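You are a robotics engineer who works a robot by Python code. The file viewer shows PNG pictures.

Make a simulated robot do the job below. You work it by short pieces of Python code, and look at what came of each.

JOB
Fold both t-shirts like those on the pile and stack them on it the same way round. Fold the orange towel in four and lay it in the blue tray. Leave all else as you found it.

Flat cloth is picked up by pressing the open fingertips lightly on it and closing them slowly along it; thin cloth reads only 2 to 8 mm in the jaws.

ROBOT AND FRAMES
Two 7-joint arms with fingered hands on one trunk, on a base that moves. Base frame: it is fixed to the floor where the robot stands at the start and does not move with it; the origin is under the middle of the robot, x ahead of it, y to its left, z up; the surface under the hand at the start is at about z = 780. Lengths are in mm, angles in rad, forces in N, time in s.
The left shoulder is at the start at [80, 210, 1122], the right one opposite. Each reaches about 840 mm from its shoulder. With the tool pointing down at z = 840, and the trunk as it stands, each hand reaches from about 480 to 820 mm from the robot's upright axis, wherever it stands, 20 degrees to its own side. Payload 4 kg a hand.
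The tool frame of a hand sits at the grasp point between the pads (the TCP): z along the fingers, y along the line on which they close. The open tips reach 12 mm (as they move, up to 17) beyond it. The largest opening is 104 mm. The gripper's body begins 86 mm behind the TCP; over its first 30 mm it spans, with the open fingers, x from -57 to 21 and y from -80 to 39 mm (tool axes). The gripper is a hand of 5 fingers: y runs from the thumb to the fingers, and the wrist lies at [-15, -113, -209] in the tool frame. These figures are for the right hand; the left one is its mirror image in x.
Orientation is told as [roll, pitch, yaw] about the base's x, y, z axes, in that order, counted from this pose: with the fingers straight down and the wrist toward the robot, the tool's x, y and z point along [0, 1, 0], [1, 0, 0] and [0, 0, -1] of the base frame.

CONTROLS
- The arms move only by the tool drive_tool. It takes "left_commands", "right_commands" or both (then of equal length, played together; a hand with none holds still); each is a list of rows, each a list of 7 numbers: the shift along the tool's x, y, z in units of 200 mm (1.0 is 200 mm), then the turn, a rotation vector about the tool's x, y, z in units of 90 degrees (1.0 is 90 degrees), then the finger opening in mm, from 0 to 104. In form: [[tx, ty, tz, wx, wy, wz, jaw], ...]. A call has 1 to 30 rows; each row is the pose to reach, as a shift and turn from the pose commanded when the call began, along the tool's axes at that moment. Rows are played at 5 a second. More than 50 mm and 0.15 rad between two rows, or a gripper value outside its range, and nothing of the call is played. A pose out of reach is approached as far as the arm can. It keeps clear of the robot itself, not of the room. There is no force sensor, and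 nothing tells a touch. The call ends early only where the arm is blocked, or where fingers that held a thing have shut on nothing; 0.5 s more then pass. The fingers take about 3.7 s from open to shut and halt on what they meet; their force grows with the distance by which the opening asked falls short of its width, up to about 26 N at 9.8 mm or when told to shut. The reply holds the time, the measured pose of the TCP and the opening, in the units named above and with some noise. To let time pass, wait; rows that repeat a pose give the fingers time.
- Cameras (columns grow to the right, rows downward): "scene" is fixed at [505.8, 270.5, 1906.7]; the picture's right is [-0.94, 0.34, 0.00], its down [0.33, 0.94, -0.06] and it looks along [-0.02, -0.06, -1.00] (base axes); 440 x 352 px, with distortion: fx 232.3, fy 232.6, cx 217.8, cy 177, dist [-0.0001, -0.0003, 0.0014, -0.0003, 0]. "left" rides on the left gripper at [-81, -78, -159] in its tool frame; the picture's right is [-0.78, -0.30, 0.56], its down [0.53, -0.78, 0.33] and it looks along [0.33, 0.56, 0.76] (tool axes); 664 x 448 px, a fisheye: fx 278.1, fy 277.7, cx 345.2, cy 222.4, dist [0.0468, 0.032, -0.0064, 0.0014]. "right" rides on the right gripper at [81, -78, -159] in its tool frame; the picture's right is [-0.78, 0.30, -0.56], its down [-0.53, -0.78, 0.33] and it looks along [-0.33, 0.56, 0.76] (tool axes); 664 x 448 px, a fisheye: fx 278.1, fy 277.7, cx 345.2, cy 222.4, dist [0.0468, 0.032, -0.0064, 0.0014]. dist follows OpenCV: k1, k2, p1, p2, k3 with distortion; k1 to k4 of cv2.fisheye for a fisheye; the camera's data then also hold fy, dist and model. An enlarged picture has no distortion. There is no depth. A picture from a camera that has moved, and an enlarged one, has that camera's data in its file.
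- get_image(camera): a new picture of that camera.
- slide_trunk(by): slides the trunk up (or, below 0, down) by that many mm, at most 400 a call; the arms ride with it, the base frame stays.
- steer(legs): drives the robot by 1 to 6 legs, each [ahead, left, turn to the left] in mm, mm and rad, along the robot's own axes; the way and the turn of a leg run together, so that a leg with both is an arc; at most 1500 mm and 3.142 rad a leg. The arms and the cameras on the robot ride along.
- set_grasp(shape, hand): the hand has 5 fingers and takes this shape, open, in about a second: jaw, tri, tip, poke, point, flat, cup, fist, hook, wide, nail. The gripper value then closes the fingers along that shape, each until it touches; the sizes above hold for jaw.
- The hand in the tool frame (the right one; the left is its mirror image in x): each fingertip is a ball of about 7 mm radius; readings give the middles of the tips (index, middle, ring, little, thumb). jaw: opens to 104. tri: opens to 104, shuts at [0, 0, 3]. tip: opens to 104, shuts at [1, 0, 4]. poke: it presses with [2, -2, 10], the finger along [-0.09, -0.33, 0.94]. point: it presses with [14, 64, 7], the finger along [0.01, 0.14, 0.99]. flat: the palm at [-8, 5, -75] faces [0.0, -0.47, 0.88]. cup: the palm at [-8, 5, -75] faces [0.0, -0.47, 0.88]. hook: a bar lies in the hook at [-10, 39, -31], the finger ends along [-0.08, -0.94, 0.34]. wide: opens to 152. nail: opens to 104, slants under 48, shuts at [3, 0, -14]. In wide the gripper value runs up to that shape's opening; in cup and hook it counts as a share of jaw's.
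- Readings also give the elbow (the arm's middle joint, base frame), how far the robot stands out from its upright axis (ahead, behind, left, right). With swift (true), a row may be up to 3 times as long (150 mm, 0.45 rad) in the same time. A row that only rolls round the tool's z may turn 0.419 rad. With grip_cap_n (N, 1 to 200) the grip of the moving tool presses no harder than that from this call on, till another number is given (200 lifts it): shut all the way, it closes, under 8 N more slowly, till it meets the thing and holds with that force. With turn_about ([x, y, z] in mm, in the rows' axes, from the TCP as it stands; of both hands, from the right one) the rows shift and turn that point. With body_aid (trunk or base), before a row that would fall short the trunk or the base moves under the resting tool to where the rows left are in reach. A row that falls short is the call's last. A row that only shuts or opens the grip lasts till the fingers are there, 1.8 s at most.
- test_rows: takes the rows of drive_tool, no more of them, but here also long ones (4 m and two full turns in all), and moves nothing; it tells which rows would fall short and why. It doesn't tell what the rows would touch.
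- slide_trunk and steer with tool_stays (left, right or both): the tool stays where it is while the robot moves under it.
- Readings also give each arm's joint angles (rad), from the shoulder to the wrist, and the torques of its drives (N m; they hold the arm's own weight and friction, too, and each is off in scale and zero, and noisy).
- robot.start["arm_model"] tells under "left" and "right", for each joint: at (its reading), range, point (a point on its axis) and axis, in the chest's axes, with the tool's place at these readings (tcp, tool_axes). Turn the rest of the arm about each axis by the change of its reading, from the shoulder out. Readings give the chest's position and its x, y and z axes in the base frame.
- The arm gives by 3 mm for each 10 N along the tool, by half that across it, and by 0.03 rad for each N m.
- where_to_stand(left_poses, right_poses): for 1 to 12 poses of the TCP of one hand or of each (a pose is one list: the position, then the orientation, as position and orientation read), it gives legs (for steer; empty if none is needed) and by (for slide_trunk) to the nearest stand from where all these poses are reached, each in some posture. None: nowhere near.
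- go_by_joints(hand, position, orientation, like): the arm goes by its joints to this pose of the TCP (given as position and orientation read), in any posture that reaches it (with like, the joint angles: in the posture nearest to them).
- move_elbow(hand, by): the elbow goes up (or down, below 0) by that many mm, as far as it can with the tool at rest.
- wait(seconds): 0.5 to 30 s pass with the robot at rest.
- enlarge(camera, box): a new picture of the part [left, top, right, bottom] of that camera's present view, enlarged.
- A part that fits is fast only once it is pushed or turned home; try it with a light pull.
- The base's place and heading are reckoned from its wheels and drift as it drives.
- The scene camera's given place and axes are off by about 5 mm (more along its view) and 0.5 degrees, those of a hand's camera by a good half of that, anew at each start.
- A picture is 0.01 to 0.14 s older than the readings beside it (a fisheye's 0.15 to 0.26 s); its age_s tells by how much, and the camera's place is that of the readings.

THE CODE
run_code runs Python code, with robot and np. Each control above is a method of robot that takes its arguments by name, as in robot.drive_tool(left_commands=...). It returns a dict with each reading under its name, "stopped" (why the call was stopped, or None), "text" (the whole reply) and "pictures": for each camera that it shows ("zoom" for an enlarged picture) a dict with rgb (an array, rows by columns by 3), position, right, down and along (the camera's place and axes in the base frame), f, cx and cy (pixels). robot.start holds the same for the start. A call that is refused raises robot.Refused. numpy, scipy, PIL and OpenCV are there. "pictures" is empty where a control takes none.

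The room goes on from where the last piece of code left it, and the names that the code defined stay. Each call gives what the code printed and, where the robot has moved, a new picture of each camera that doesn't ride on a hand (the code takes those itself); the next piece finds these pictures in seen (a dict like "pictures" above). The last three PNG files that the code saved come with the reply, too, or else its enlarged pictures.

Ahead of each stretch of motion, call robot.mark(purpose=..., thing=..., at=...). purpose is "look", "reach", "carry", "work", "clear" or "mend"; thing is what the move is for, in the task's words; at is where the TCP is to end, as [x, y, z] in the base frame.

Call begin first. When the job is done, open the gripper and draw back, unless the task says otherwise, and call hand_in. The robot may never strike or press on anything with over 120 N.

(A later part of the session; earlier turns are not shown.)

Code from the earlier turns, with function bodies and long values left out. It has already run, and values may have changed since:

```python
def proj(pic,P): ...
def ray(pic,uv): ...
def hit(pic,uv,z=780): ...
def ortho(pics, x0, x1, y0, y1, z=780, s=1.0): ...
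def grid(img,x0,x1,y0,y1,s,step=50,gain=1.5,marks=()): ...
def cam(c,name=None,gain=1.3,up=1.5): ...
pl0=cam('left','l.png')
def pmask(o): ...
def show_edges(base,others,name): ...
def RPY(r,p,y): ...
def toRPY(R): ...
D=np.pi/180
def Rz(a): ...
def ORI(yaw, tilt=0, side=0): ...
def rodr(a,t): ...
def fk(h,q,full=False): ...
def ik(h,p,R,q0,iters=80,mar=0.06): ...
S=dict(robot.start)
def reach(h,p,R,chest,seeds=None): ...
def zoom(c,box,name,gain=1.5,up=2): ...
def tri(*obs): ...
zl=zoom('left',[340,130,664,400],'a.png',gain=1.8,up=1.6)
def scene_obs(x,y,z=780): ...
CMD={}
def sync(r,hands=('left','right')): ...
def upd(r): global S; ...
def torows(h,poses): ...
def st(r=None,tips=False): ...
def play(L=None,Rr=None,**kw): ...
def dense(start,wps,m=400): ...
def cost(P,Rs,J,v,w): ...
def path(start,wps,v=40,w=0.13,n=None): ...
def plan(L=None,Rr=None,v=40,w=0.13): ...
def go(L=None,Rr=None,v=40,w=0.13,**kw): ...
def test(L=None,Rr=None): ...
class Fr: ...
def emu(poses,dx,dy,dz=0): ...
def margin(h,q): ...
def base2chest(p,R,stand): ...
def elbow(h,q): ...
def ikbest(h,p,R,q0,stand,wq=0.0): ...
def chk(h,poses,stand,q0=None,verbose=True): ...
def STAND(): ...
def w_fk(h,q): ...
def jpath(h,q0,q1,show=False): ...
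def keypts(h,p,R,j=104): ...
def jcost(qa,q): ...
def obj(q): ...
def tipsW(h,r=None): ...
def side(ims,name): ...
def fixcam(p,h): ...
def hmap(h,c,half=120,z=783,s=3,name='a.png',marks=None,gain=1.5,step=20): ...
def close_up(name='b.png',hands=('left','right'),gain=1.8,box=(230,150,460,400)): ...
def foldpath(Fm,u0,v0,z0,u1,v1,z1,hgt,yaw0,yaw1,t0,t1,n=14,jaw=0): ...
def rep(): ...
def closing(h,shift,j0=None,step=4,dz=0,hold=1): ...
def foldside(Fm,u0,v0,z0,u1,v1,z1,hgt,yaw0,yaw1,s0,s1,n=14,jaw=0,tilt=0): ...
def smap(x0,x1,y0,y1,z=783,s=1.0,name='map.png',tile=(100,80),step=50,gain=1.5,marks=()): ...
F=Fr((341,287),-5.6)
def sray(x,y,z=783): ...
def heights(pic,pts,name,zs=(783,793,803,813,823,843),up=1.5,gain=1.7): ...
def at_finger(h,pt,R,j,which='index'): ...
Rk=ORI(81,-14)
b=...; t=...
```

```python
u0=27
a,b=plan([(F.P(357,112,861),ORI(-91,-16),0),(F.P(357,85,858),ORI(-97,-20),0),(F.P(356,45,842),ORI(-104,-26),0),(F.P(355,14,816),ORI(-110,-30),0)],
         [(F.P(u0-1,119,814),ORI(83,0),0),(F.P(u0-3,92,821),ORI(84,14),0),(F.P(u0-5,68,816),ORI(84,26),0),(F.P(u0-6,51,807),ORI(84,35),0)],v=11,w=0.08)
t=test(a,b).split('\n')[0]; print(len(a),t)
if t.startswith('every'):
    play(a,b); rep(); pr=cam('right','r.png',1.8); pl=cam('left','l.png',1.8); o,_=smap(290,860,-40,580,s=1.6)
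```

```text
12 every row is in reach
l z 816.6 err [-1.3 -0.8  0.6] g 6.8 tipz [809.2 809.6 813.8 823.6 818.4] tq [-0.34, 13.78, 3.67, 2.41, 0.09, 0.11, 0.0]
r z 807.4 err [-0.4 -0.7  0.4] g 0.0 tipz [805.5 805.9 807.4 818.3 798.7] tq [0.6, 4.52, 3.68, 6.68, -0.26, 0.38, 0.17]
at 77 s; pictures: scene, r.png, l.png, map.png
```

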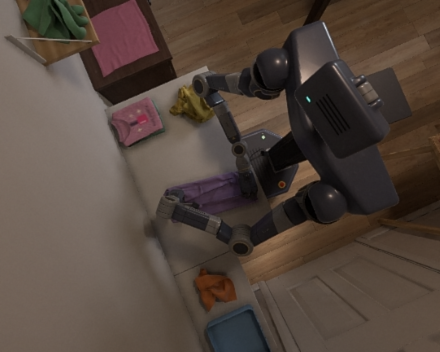

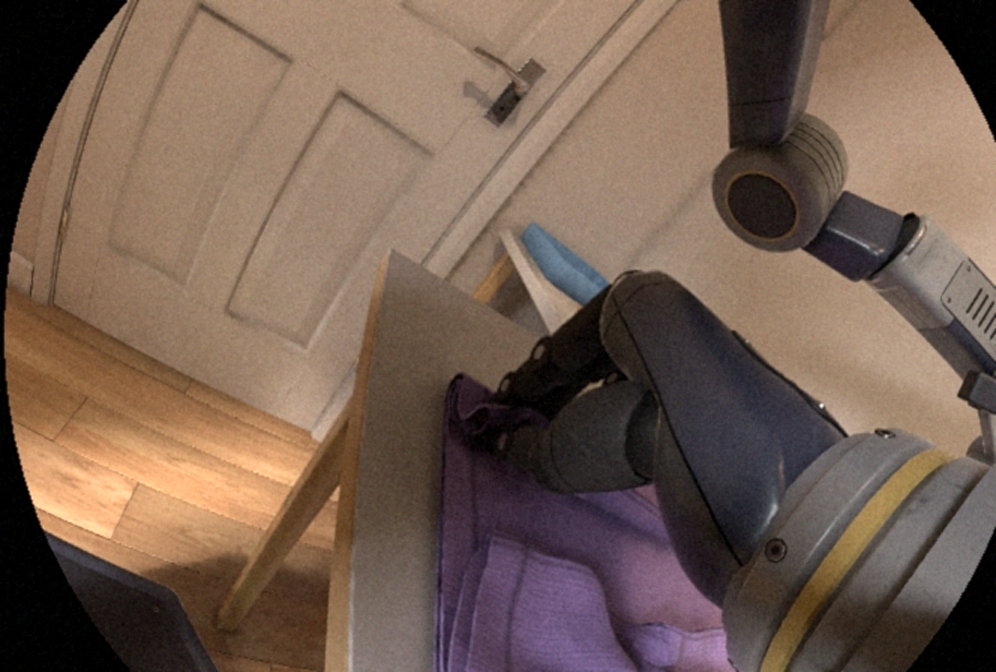

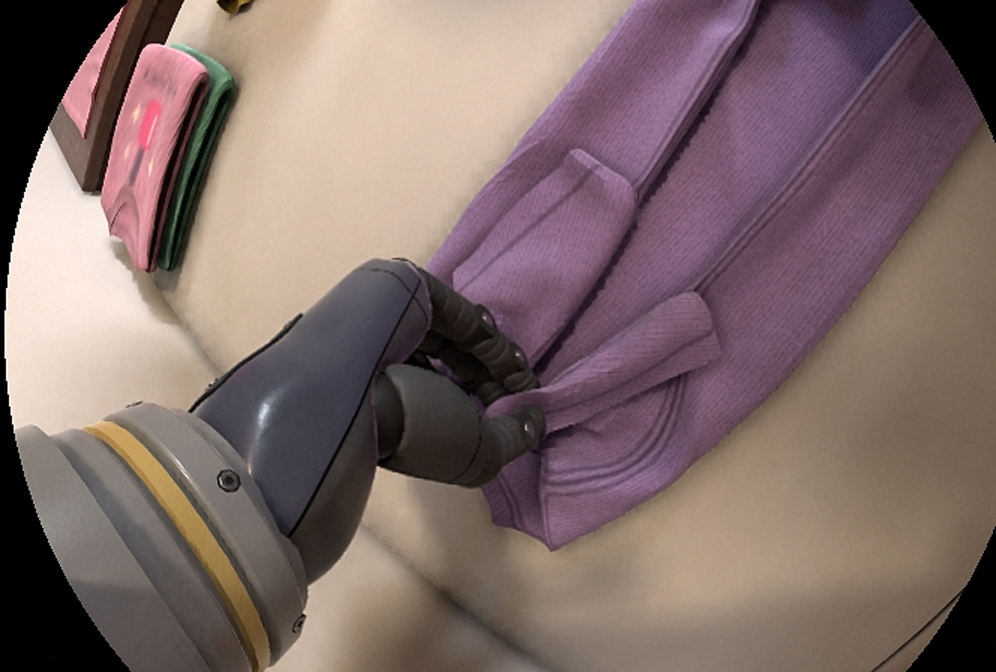

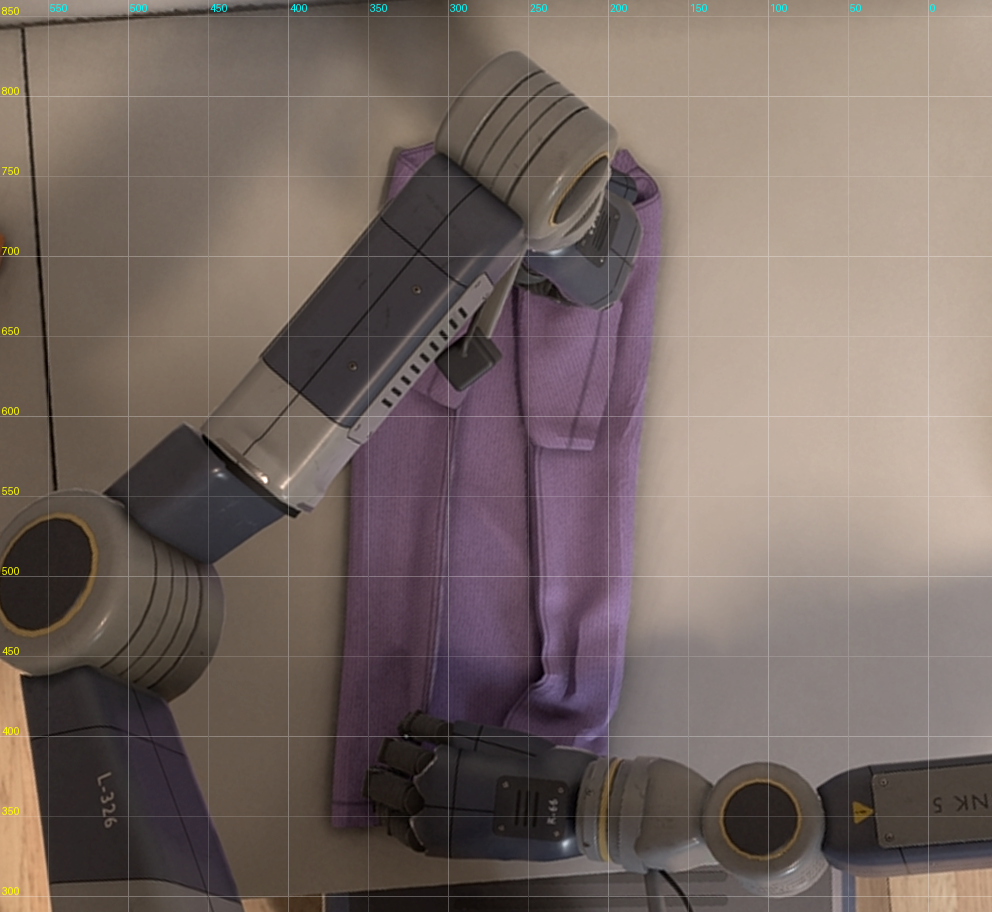

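```python
st()
def opening(h,js,keep):
    # keep: +1 fingers stay, -1 thumb stays, 0 symmetric
    p,R,j0=CMD[h]; g=max(S[h+'_grip_width'],0)
    return [(p-keep*R[:,1]*(j-g)/2,R,j) for j in js]
robot.mark(purpose='clear',thing='purple t-shirt',at=F.P(20,10,870).round().tolist())
a=opening('left',(15,23,30),1); b=opening('right',(10,18,26),-1)
a+=path(a[-1],[(F.P(355,4,845),ORI(-106,-26),34),(F.P(365,20,885),ORI(-98,-12),44)],v=18)
b+=path(b[-1],[(F.P(21,35,826),ORI(84,33),30),(F.P(30,5,850),ORI(84,24),34),(F.P(70,-20,890),ORI(84,10),44)],v=18)
t=test(a,b).split('\n')[0]; print(len(a),t)
if t.startswith('every'):
    play(a,b); st(); pr=cam('right','r.png',1.8); pl=cam('left','l.png',1.8); o,_=smap(290,860,-40,580,s=1.6)
```

```text
left [694.4 265.5 816.6] rpy [-1.000e-01  3.000e+01 -1.099e+02] grip 6.8 err [-1.3 -0.8  0.6] q [ 0.17  1.12 -1.18  0.99  1.09 -1.58 -1.2 ] elb [ 488.  462. 1030.]
right [366.5 335.  807.4] rpy [  0.1 -34.9  84. ] grip 0.0 err [-0.4 -0.7  0.4] q [ 0.65  0.82 -2.31  1.9  -0.62 -0.22  1.27] elb [ 402. -170.  971.]
t 76.7 base [151.2, 190.1, 0.001] chest [152.0, 188.7, 1166.9] stopped None
8 every row is in reach
left [705.9 271.2 885.1] rpy [ -0.1  11.9 -98.1] grip 44.2 err [-0.3 -0.1  0.1] q [ 0.29  1.16 -0.98  1.01  1.3  -1.62 -1.14] elb [ 483.  492. 1037.]
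right [408.1 261.1 890.2] rpy [-0.1 -9.9 84. ] grip 43.2 err [-0.6  0.8  0.2] q [ 0.25  1.84 -2.19  2.2   0.28 -0.35  1.44] elb [ 503. -108. 1258.]
t 79.3 base [151.2, 190.1, 0.001] chest [152.2, 189.4, 1166.9] stopped None
at 79 s; pictures: scene, r.png, l.png, map.png
```

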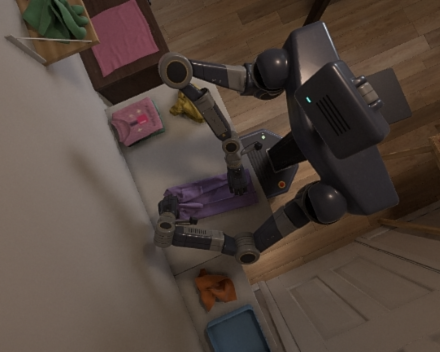

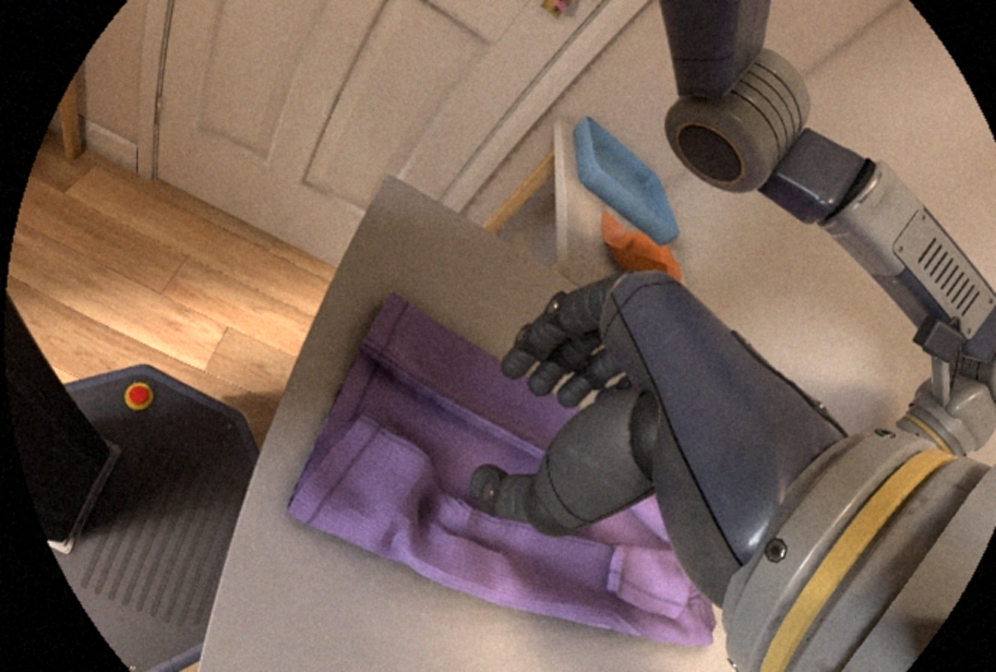

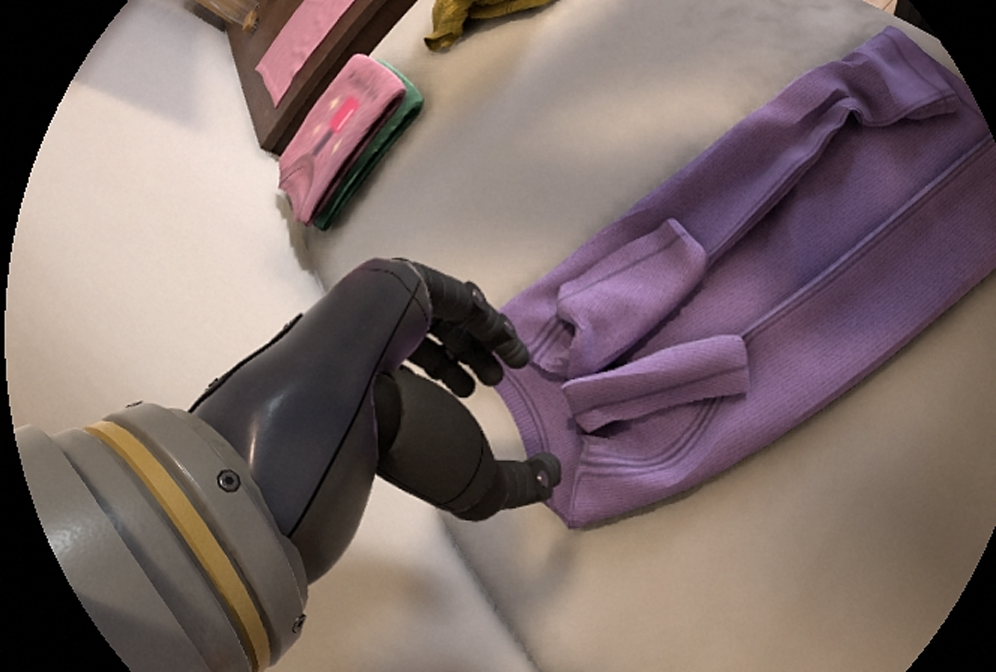

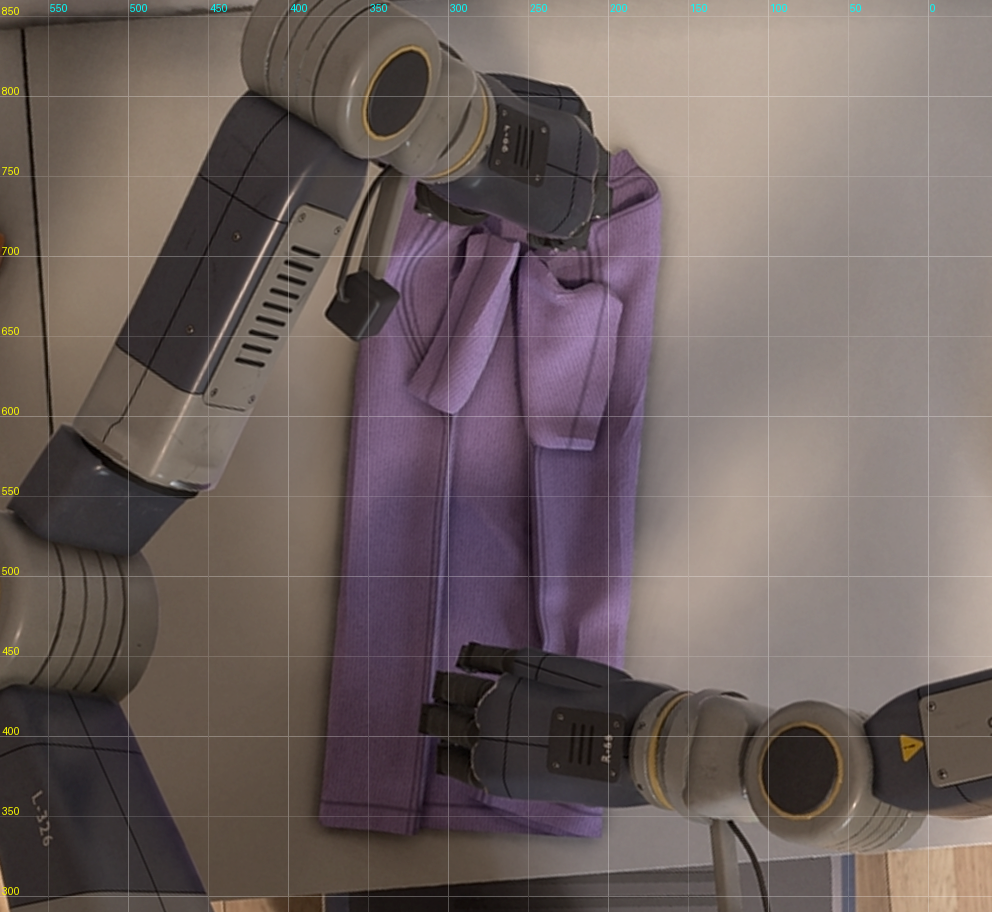

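```python
def xedge(y): return 330-0.072*y
def halving_poses(yl=-35,yr=25,tau=38):
    L=[];Rr=[]
    for h,yy,yaw,sg,out in (('left',349,yl,-1,L),('right',236,yr,1,Rr)):
        Rg=ORI(yaw,tau,0)
        out.append(at_finger(h,[xedge(yy)+68,yy-6,850],ORI(yaw,5),30))
        out.append(at_finger(h,[xedge(yy)+68,yy-6,791],ORI(yaw,-3),30))
        out.append(at_finger(h,[xedge(yy)+2,yy,791],ORI(yaw,5),30))
        out.append(at_finger(h,[xedge(yy)+2,yy,791],Rg,50))
        out.append((np.array([xedge(yy)-8,yy,795]),Rg,0))
        out.append((np.array([400,yy-10,910]),ORI(yaw,20,sg*8),0))
        out.append((np.array([500,yy-19,960]),ORI(yaw,5,sg*14),0))
        out.append((np.array([610,yy-29,905]),ORI(yaw,-15,sg*18),0))
        out.append((np.array([690,yy-36,825]),ORI(yaw,-28,sg*18),0))
    return L,Rr
L_,R_=halving_poses()
for i in (1,3,6,8): print(i,'cams',keypts('left',*L_[i])[9].round(),keypts('right',*R_[i])[9].round(),'wr',keypts('left',*L_[i])[10].round(),keypts('right',*R_[i])[10].round())
for dx,dy in [(0,0),(-70,60),(-100,80),(-130,90)]:
    print(dx,dy,test(emu(L_,dx,dy),emu(R_,dx,dy)).split('\n')[0])
```

```text
1 cams [255. 334. 959.] [266. 259. 959.] wr [ 283.  431. 1011.] [ 277.  158. 1011.]
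3 cams [110. 395. 851.] [113. 225. 851.] wr [118. 507. 869.] [101. 113. 869.]
6 cams [ 401.  350. 1126.] [ 399.  214. 1126.] wr [ 431.  458. 1149.] [ 410.  103. 1149.]
8 cams [ 685.  282. 1017.] [ 691.  231. 1017.] wr [ 728.  383. 1049.] [ 716.  125. 1049.]
0 0 left hand would fall short: row 1, 2 (row 1: the arm would meet the robot's body; short by 48.0 mm and 0.157 rad; another posture of the arm reaches the last pose; with body_aid the robot looks for a place from which the rows are in reach)
-70 60 right hand would fall short: row 4, 5, 6, 7 (row 4: joint 3 at its end (1 is at the shoulder); short by 19.0 mm and 0.524 rad; another posture of the arm reaches the last pose; with body_aid the robot looks for a place from which the rows are in reach)
-100 80 left hand would fall short: row 9 (row 9: joint 4 at its end (1 is at the shoulder); short by 14.0 mm and 0.035 rad; no clear posture reaches the last pose from here; it does with the base 100.0 mm ahead and 0.0 to the left; it does with the tool turned by [0.105, -0.506, -0.07] rad about the base axes; with body_aid the robot looks for a place from which the rows are in reach)
-130 90 left hand would fall short: row 9 (row 9: joint 4 at its end (1 is at the shoulder); short by 39.0 mm and 0.087 rad; no clear posture reaches the last pose from here; it does with the base 100.0 mm ahead and 0.0 to the left; it does with the tool turned by [0.105, -0.506, -0.07] rad about the base axes; with body_aid the robot looks for a place from which the rows are in reach)
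at 79 s; pictures: scene
```

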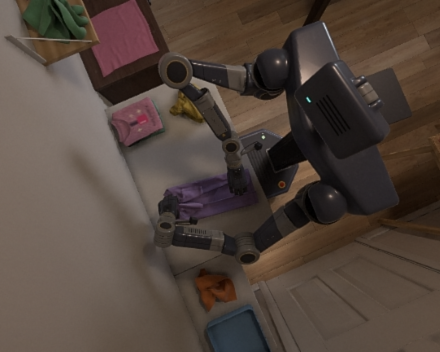

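```python
def halving2(yl=-170,yr=160,t0=-30,t1=5):
    L=[];Rr=[]
    for h,yy,yaw,out in (('left',364,yl,L),('right',222,yr,Rr)):
        out.append((np.array([380,yy,880]),ORI((yaw+(-100 if h=='left' else 84))/2,-15),50))
        out.append((np.array([345,yy,830]),ORI(yaw,-10),50))
        out.append((np.array([345,yy,793]),ORI(yaw,5),50))
        out.append((np.array([290,yy,793]),ORI(yaw,0),50))
        out.append((np.array([310,yy,785]),ORI(yaw,t0),50))
        out.append((np.array([300,yy,800]),ORI(yaw,t0),0))
        out.append((np.array([330,yy,930]),ORI(yaw,t0+5),0))
        out.append((np.array([450,yy-12,950]),ORI(yaw,-15),0))
        out.append((np.array([620,yy-28,825]),ORI(yaw,t1),0))
    return L,Rr
for yl,yr in [(-170,160),(-155,145)]:
  L_,R_=halving2(yl,yr)
  for dx,dy in [(0,0),(-30,70),(-60,80)]:
    print(yl,dx,dy,test(emu(L_,dx,dy),emu(R_,dx,dy)).split('\n')[0][:260])
for stand in [(110,270,0,1167)]:
    chk('left',L_,stand,np.array(S['left_joint angles'])); chk('right',R_,stand,np.array(S['right_joint angles']))
```

```text
-170 0 0 left hand would fall short: row 7, 8 (row 7: the arm would meet the robot's body; short by 124.0 mm and 0.087 rad; another posture of the arm reaches the last pose; with body_aid the robot looks for a place from which the rows are in reach)
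-170 -30 70 every row is in reach
-170 -60 80 left hand would fall short: row 9 (row 9: joint 4, 6 at its end (1 is at the shoulder); short by 12.0 mm and 0.017 rad; no clear posture reaches the last pose from here; it does with the base 100.0 mm ahead and 0.0 to the left; it does with the tool turned by 
-155 0 0 left hand would fall short: row 7, 8 (row 7: the arm would meet the robot's body; short by 120.0 mm and 0.07 rad; another posture of the arm reaches the last pose; with body_aid the robot looks for a place from which the rows are in reach)
-155 -30 70 every row is in reach
-155 -60 80 every row is in reach
  l [380 364 880] q [ 0.77  1.36 -1.71  2.13  1.62 -1.32 -0.89] mar 0.44 e 0.0 elb [275. 427. -59.]
  l [345 364 830] q [ 0.71  1.26 -1.89  2.06  1.62 -1.33 -1.37] mar 0.51 e 0.0 elb [284. 411. -84.]
  l [345 364 793] q [ 0.79  1.1  -1.92  1.8   1.77 -1.42 -1.69] mar 0.59 e 0.0 elb [ 255.  414. -129.]
  l [290 364 793] q [ 0.85  1.1  -2.05  2.04  1.58 -1.3  -1.48] mar 0.51 e 0.0 elb [ 244.  423. -128.]
  l [310 364 785] q [ 0.47  1.17 -2.16  2.22  0.98 -1.31 -0.79] mar 0.34 e 0.01 elb [ 321.  350. -105.]
  l [300 364 800] q [ 0.42  1.22 -2.14  2.27  1.02 -1.31 -0.71] mar 0.29 e 0.01 elb [332. 340. -91.]
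  l [330 364 930] q [ 0.52  1.57 -1.57  2.32  1.74 -1.44 -0.91] mar 0.24 e 0.01 elb [329. 373.   1.]
  l [450 352 950] q [ 0.55  1.57 -1.52  1.81  1.97 -1.57 -1.44] mar 0.44 e 0.0 elb [323. 383.   1.]
  l [620 336 825] q [-0.    1.29 -1.39  0.35  1.83 -1.88 -2.33] mar 0.12 e 0.03 elb [365. 227. -87.]
  r [380 222 880] q [ 0.5   1.76 -1.94  2.1   1.77 -0.82 -0.54] mar 0.41 e 0.01 elb [ 327. -368.   63.]
  r [345 222 830] q [ 0.57  1.2  -1.83  2.02  1.55 -1.28 -1.09] mar 0.55 e 0.0 elb [ 305. -380. -103.]
  r [345 222 793] q [ 0.73  1.   -1.85  1.81  1.68 -1.34 -1.46] mar 0.66 e 0.0 elb [ 256. -396. -158.]
  r [290 222 793] q [ 0.76  0.99 -1.99  2.02  1.48 -1.24 -1.23] mar 0.54 e 0.0 elb [ 252. -400. -157.]
  r [310 222 785] q [ 0.24  1.16 -2.03  2.11  1.05 -1.32 -0.54] mar 0.46 e 0.0 elb [ 344. -296. -111.]
  r [300 222 800] q [ 0.2   1.22 -2.01  2.15  1.09 -1.32 -0.46] mar 0.41 e 0.0 elb [ 353. -284.  -96.]
  r [330 222 930] q [ 0.3   1.55 -1.56  2.21  1.69 -1.42 -0.63] mar 0.35 e 0.0 elb [ 358. -321.   -7.]
  r [450 210 950] q [ 0.5   1.54 -1.5   1.8   1.92 -1.52 -1.23] mar 0.48 e 0.0 elb [ 332. -373.  -11.]
  r [620 194 825] q [ 0.12  1.26 -1.4   0.5   1.89 -1.79 -2.14] mar 0.21 e 0.01 elb [ 358. -267.  -93.]
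at 79 s; pictures: scene
```

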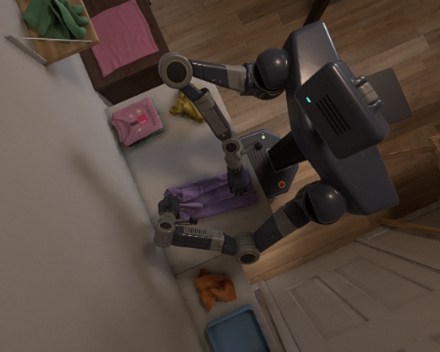

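```python
pr=fixcam(cam('right'),'right')
ims=[grid(ortho([pr],-150,550,100,700,z,1.0),-150,550,100,700,1.0,50,1.8) for z in (0,190)]
side(ims,'a.png')
print(hit(pl0,(680/1.5,488/1.5),0), hit(zl,(380/1.6,380/1.6),0), hit(zl,(378/1.6,365/1.6),0))
```

```text
[352.92472427 488.9798678    0.        ] [336.3713002  498.57857115   0.        ] [370.23071297 484.79969139   0.        ]
at 79 s; pictures: a.png
```

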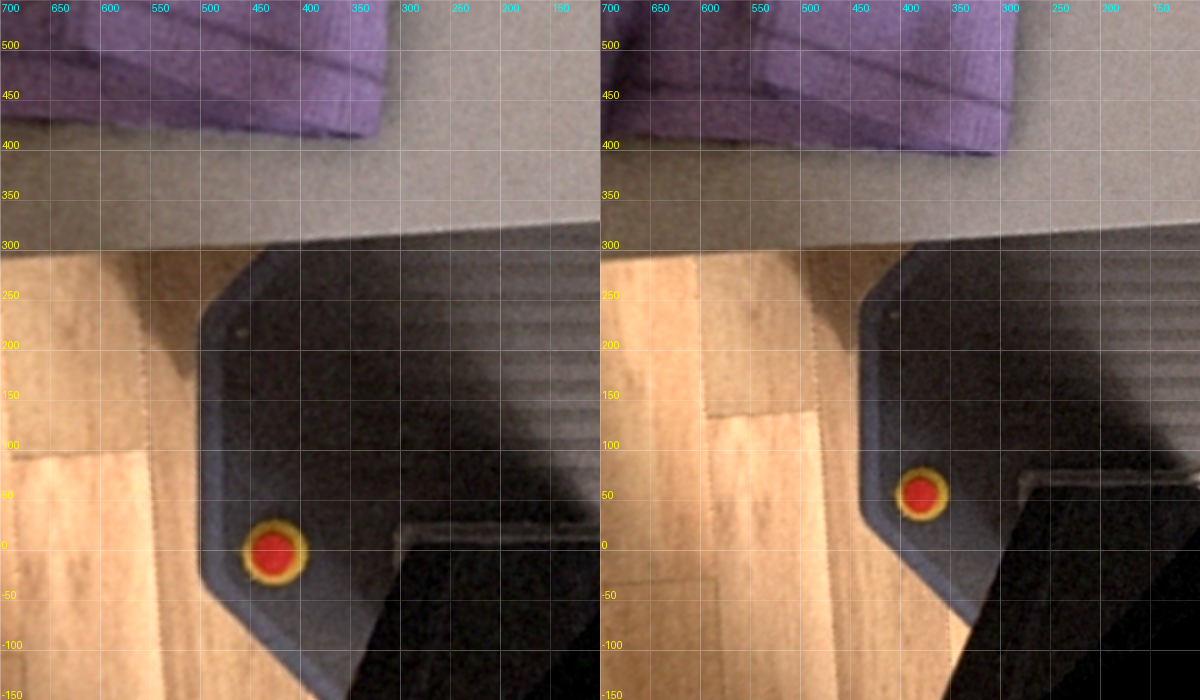

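```python
robot.mark(purpose='reach',thing='purple t-shirt',at=[325,360,815])
r=robot.steer(legs=[[-30,70,0]]); upd(r); sync(r)
RL=ORI(-172,-25); RR=ORI(172,-25); YLh,YRh=356,222
tl=np.array([xedge(YLh)+66,YLh,0]); tr=np.array([xedge(YRh)+66,YRh,0])
a,b=plan([(np.array([500,365,895.]),ORI(-130,-15),70),at_finger('left',tl+[4,0,880],RL,90,'thumb'),at_finger('left',tl+[0,0,835],RL,90,'thumb')],
         [(np.array([360,250,895.]),ORI(130,-10),70),at_finger('right',tr+[4,0,880],RR,90,'thumb'),at_finger('right',tr+[0,0,835],RR,90,'thumb')])
t=test(a,b).split('\n')[0]; print(len(a),t)
if t.startswith('every'):
    play(a,b); st(); print(tipsW('left').round(),tipsW('right').round())
    side([hmap('left',(370,330),name=None,half=110),hmap('right',(370,250),name=None,half=110)],'a.png'); o,_=smap(250,860,60,520,s=1.6)
```

```text
14 every row is in reach
left [321.6 349.2 814.6] rpy [   0.2   25.1 -172.2] grip 90.7 err [-0.5 -0.  -0.8] q [ 0.58  1.01 -1.96  2.25  1.11 -1.59 -1.24] elb [ 405.  626. 1015.]
right [332.5 227.4 815. ] rpy [ -0.4  25.3 172.4] grip 90.0 err [ 0.8 -1.4 -0.4] q [ 0.04  1.63 -2.13  2.1   1.51 -0.94 -1.  ] elb [ 498.   22. 1194.]
t 85.6 base [119.5, 258.8, 0.004] chest [122.3, 259.5, 1166.5] stopped None
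[[276. 349. 789.]
 [278. 333. 789.]
 [278. 316. 791.]
 [273. 300. 808.]
 [370. 356. 835.]] [[287. 228. 789.]
 [289. 244. 789.]
 [290. 261. 791.]
 [283. 278. 809.]
 [381. 220. 835.]]
at 86 s; pictures: scene, a.png, map.png
```

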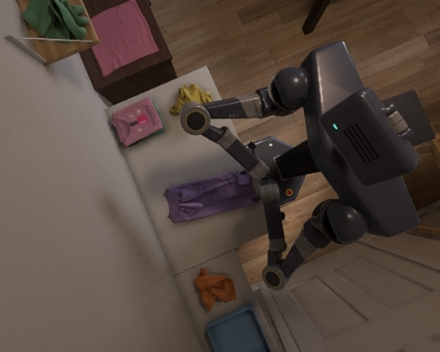

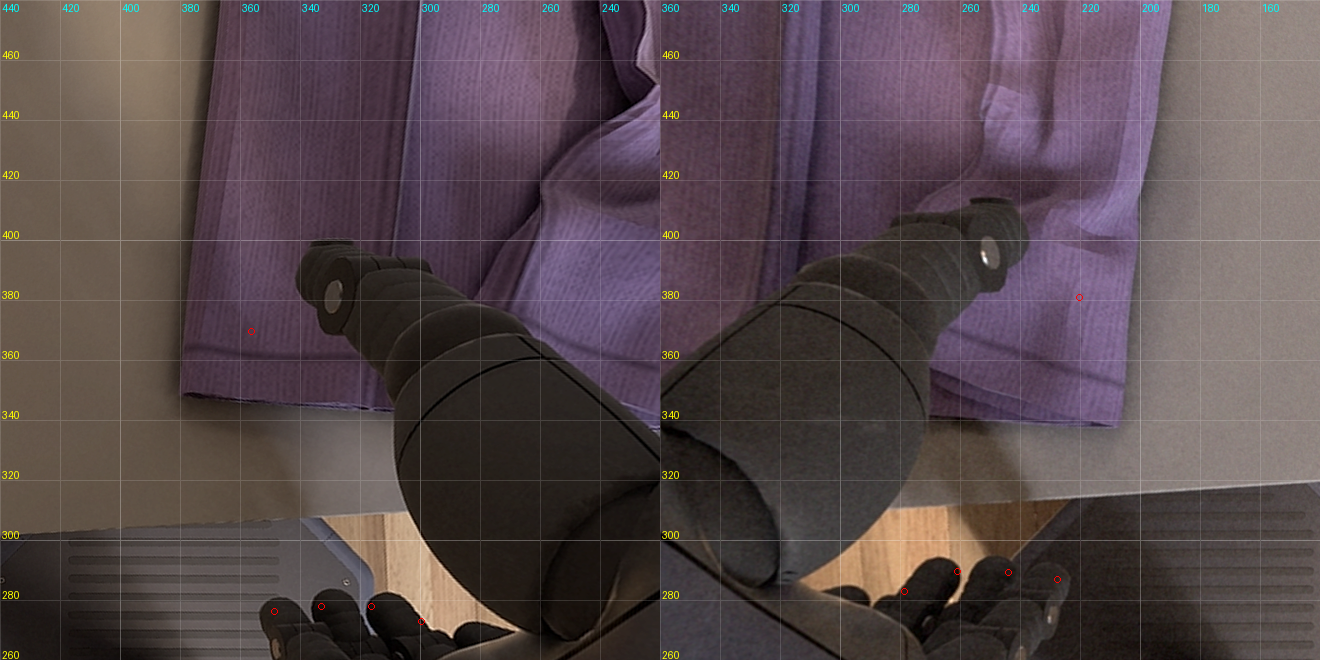

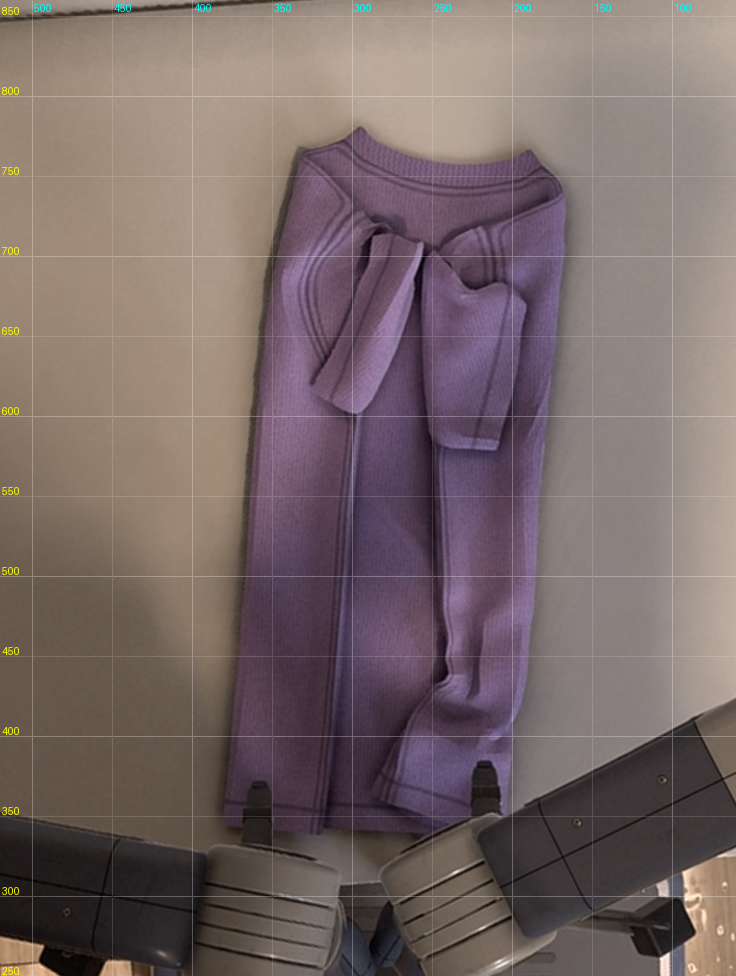

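```python
robot.mark(purpose='work',thing='purple t-shirt',at=[266,352,772])
T=lambda h,p,R,j: at_finger(h,p,R,j,'thumb')
a,b=plan([T('left',[378,358,797],RL,90)],[T('right',[382,221,797],RR,90)],v=20)
a+=[T('left',[378,358,790],RL,90)]; b+=[T('right',[382,221,790],RR,90)]
a+=path(a[-1],[T('left',[314,360,790],RL,90)],v=14,n=5); b+=path(b[-1],[T('right',[323,223,790],RR,90)],v=14,n=5)
a+=[T('left',[314,360,800],RL,90)]; b+=[T('right',[323,223,800],RR,90)]
a+=path(a[-1],[T('left',[360,358,801],RL,90)],v=25,n=2); b+=path(b[-1],[T('right',[358,222,801],RR,90)],v=25,n=2)
t=test(a,b).split('\n')[0]; print(len(a),t)
if t.startswith('every'):
    play(a,b); rep(); print(tipsW('left').round(),tipsW('right').round()); close_up('a.png'); o,_=smap(250,860,60,520,s=1.6)
```

```text
11 every row is in reach
l z 781.7 err [-0.6 -0.2  0.3] g 91.8 tipz [755.7 756.  758.5 775.4 801.8] tq [0.22, 5.47, 3.81, 3.14, -0.2, 0.45, 0.15]
r z 781.4 err [ 0.7 -1.4  0. ] g 91.0 tipz [756.2 755.4 758.1 775.2 800.6] tq [-0.11, 7.41, 4.18, 3.55, 0.11, 0.85, 0.13]
[[266. 350. 756.]
 [267. 335. 756.]
 [267. 318. 759.]
 [263. 301. 775.]
 [359. 358. 802.]] [[264. 228. 756.]
 [267. 244. 755.]
 [268. 261. 758.]
 [264. 277. 775.]
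 [358. 221. 801.]]
at 89 s; pictures: scene, a.png, map.png
```

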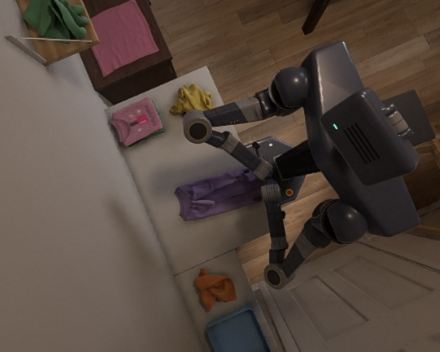

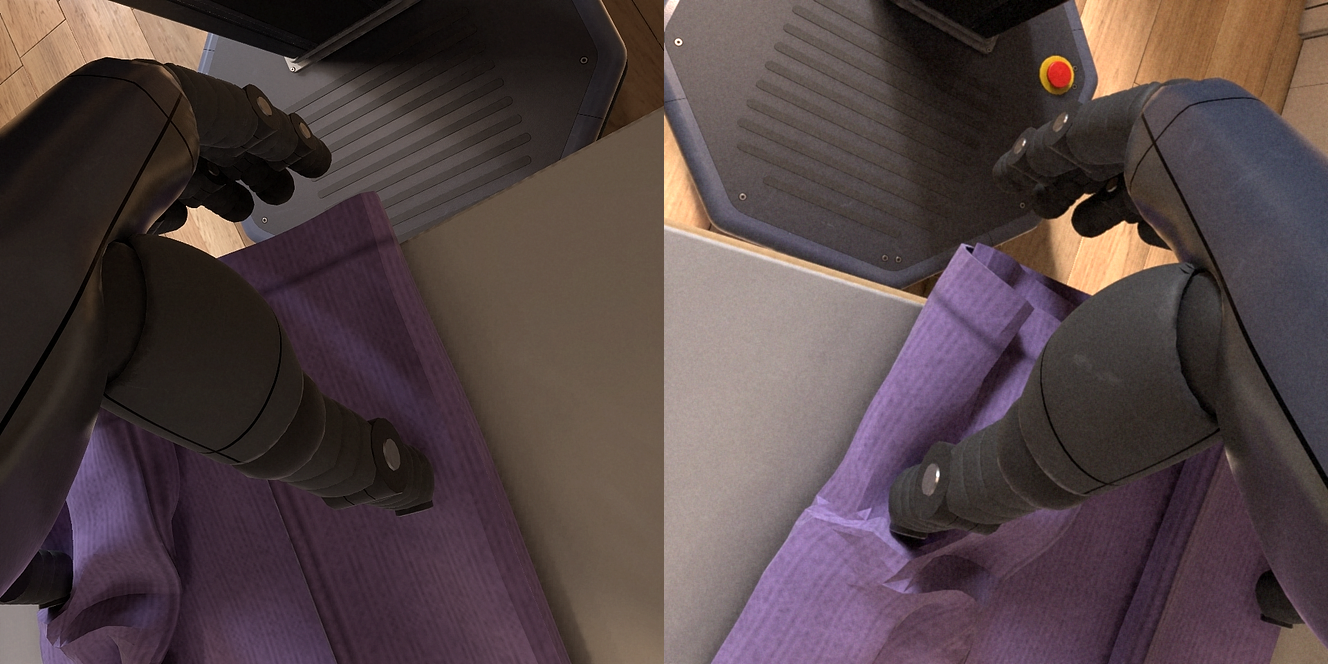

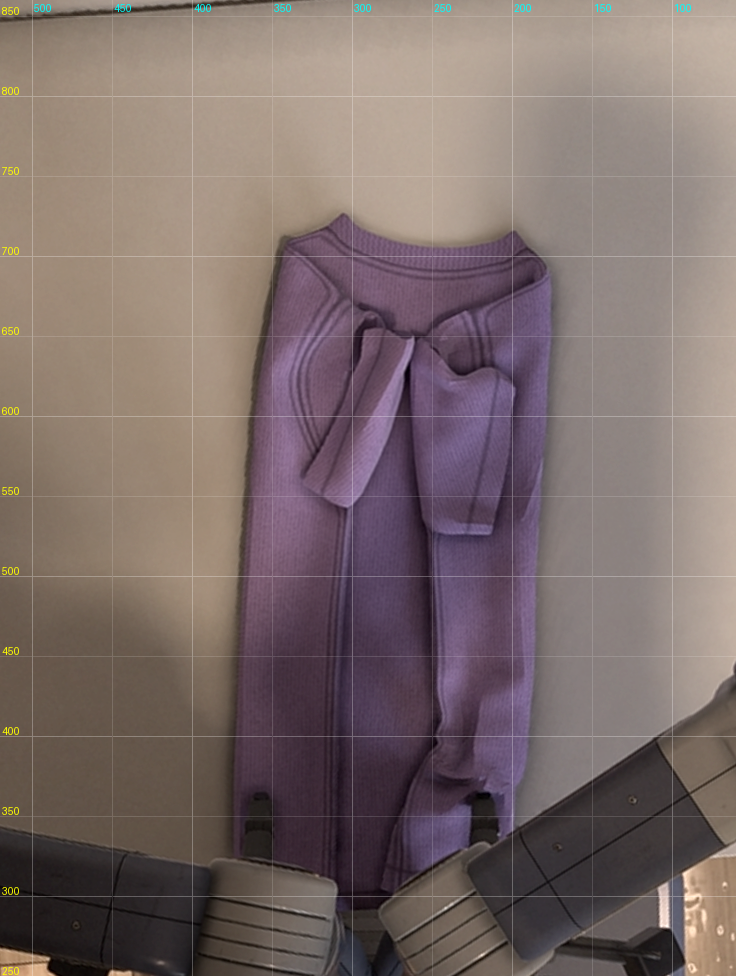

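```python
I=lambda h,p,R,j: at_finger(h,p,R,j,'index')
robot.mark(purpose='work',thing='purple t-shirt',at=[305,354,800])
a=[I('left',p,RL,j) for p,j in [([276,351,762],88),([286,352,769],84),([294,352,780],78),([299,353,792],70)]]
b=[I('right',p,RR,j) for p,j in [([276,227,763],88),([288,226,770],84),([297,225,781],78),([304,224,793],70)]]
for j in (62,54,46,38,30,22,14,7,0,0,0):
    p,R,_=I('left',[301,353,794],RL,max(j,2)); a.append((p,R,j)); p,R,_=I('right',[306,224,794],RR,max(j,2)); b.append((p,R,j))
t=test(a,b).split('\n')[0]; print(len(a),t)
if t.startswith('every'):
    play(a,b); rep(); print(S['left_fingertips'],S['right_fingertips']); close_up('a.png',gain=2.3); o,_=smap(250,860,60,520,s=1.6)
```

```text
15 every row is in reach
l z 801.2 err [-0.3  0.7 -0. ] g 0.0 tipz [794.9 794.4 800.8 811.9 802. ] tq [-0.6, 4.22, 3.39, 3.27, -0.01, 1.07, 0.14]
r z 801.5 err [-0.2 -1.8  0.3] g 0.0 tipz [794.1 795.1 800.5 811.6 803. ] tq [0.36, 8.23, 4.99, 1.17, -0.19, 1.01, 0.33]
[[-6.8, 4.6, 4.7], [11.3, 4.6, 5.5], [28.1, -0.1, 0.9], [41.9, 2.6, -12.4], [-0.5, -12.0, 4.7]] [[7.1, 5.8, 5.4], [-11.0, 5.0, 4.9], [-26.8, 0.8, 1.0], [-43.5, 3.2, -12.1], [0.0, -10.8, 3.4]]
at 93 s; pictures: scene, a.png, map.png
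```

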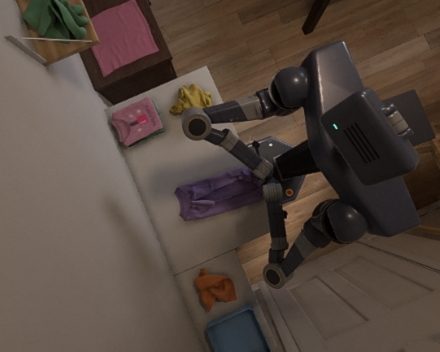

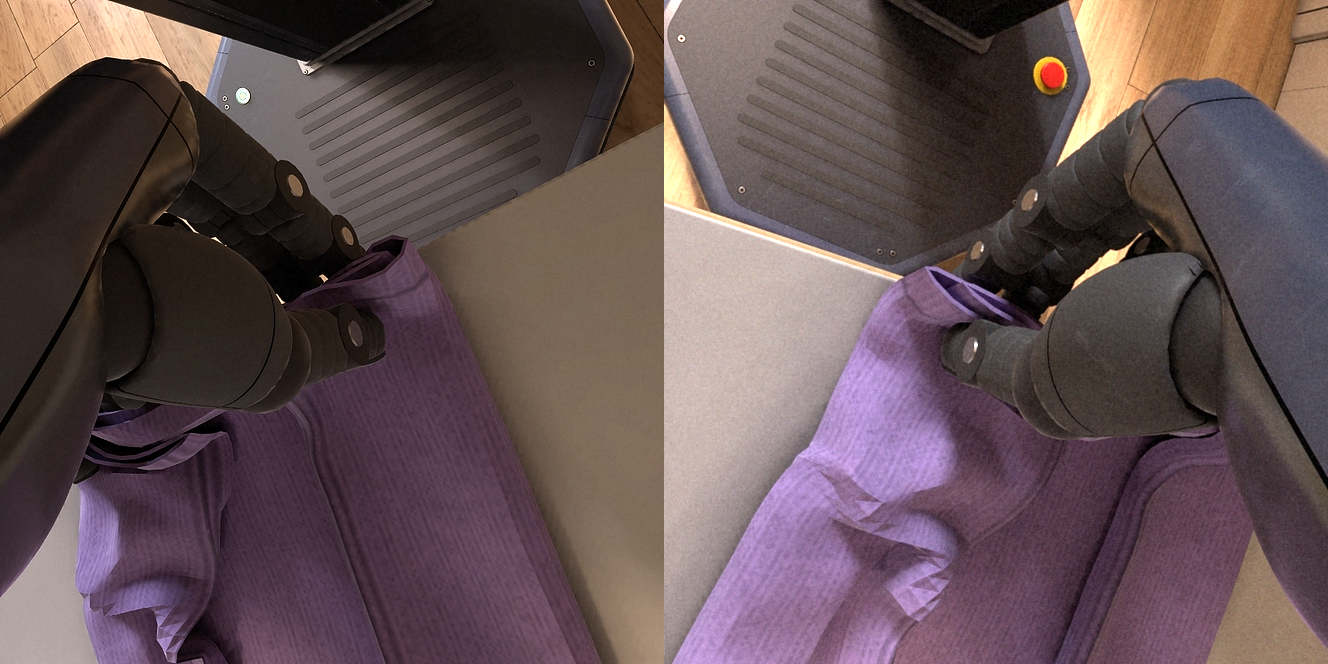

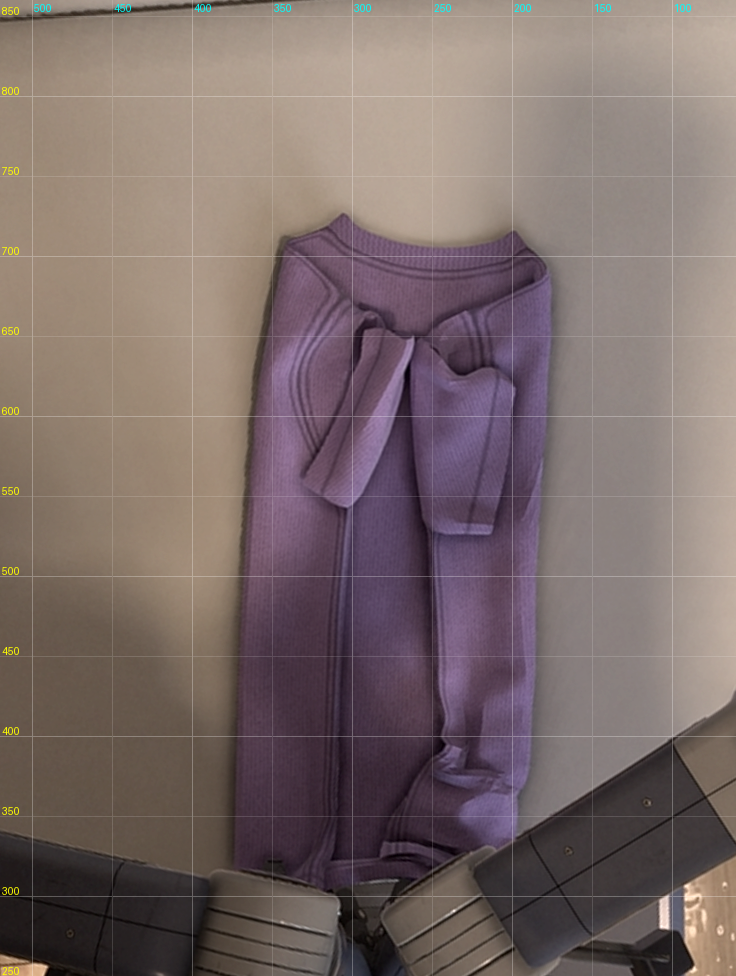

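```python
pL0=CMD['left'][0].copy(); pR0=CMD['right'][0].copy(); print(pL0,pR0)
U=np.array([np.cos(-4.5*D),np.sin(-4.5*D),0]); Z=np.array([0,0,1.])
def hv(du,z,t,yl=-172,yr=172):
    return (np.r_[(pL0+U*du)[:2],z],ORI(yl,t),0),(np.r_[(pR0+U*du)[:2],z],ORI(yr,t),0)
W=[hv(4,850,-25),hv(12,915,-22),hv(28,958,-18),hv(110,965,-14)]
robot.mark(purpose='work',thing='purple t-shirt',at=[625,330,825])
a,b=plan([w[0] for w in W],[w[1] for w in W],v=26)
W2=[hv(200,925,-8),hv(270,865,0),hv(310,828,6)]
t=test(a+[w[0] for w in W2],b+[w[1] for w in W2]).split('\n')[0]; print(len(a),t)
if t.startswith('every'):
    play(a,b); rep(); pl=cam('left','l.png',1.8); pr=cam('right','r.png',1.8); o,_=smap(250,860,60,520,s=1.6)
```

```text
[307.78966225 347.89525937 801.21748637] [312.78966225 229.10474063 801.21748637]
10 every row is in reach
l z 964.6 err [ 0.6 -0.6 -0.4] g 0.0 tipz [958.4 958.9 963.9 976.3 962.5] tq [-0.89, 8.46, 4.13, -0.4, 0.31, 0.39, 0.12]
r z 964.3 err [ 0.8 -1.6 -0.7] g 0.0 tipz [958.6 958.4 963.2 975.3 962. ] tq [0.73, 10.16, 5.18, -0.58, 0.63, 0.44, 0.26]
at 95 s; pictures: scene, l.png, r.png, map.png
```

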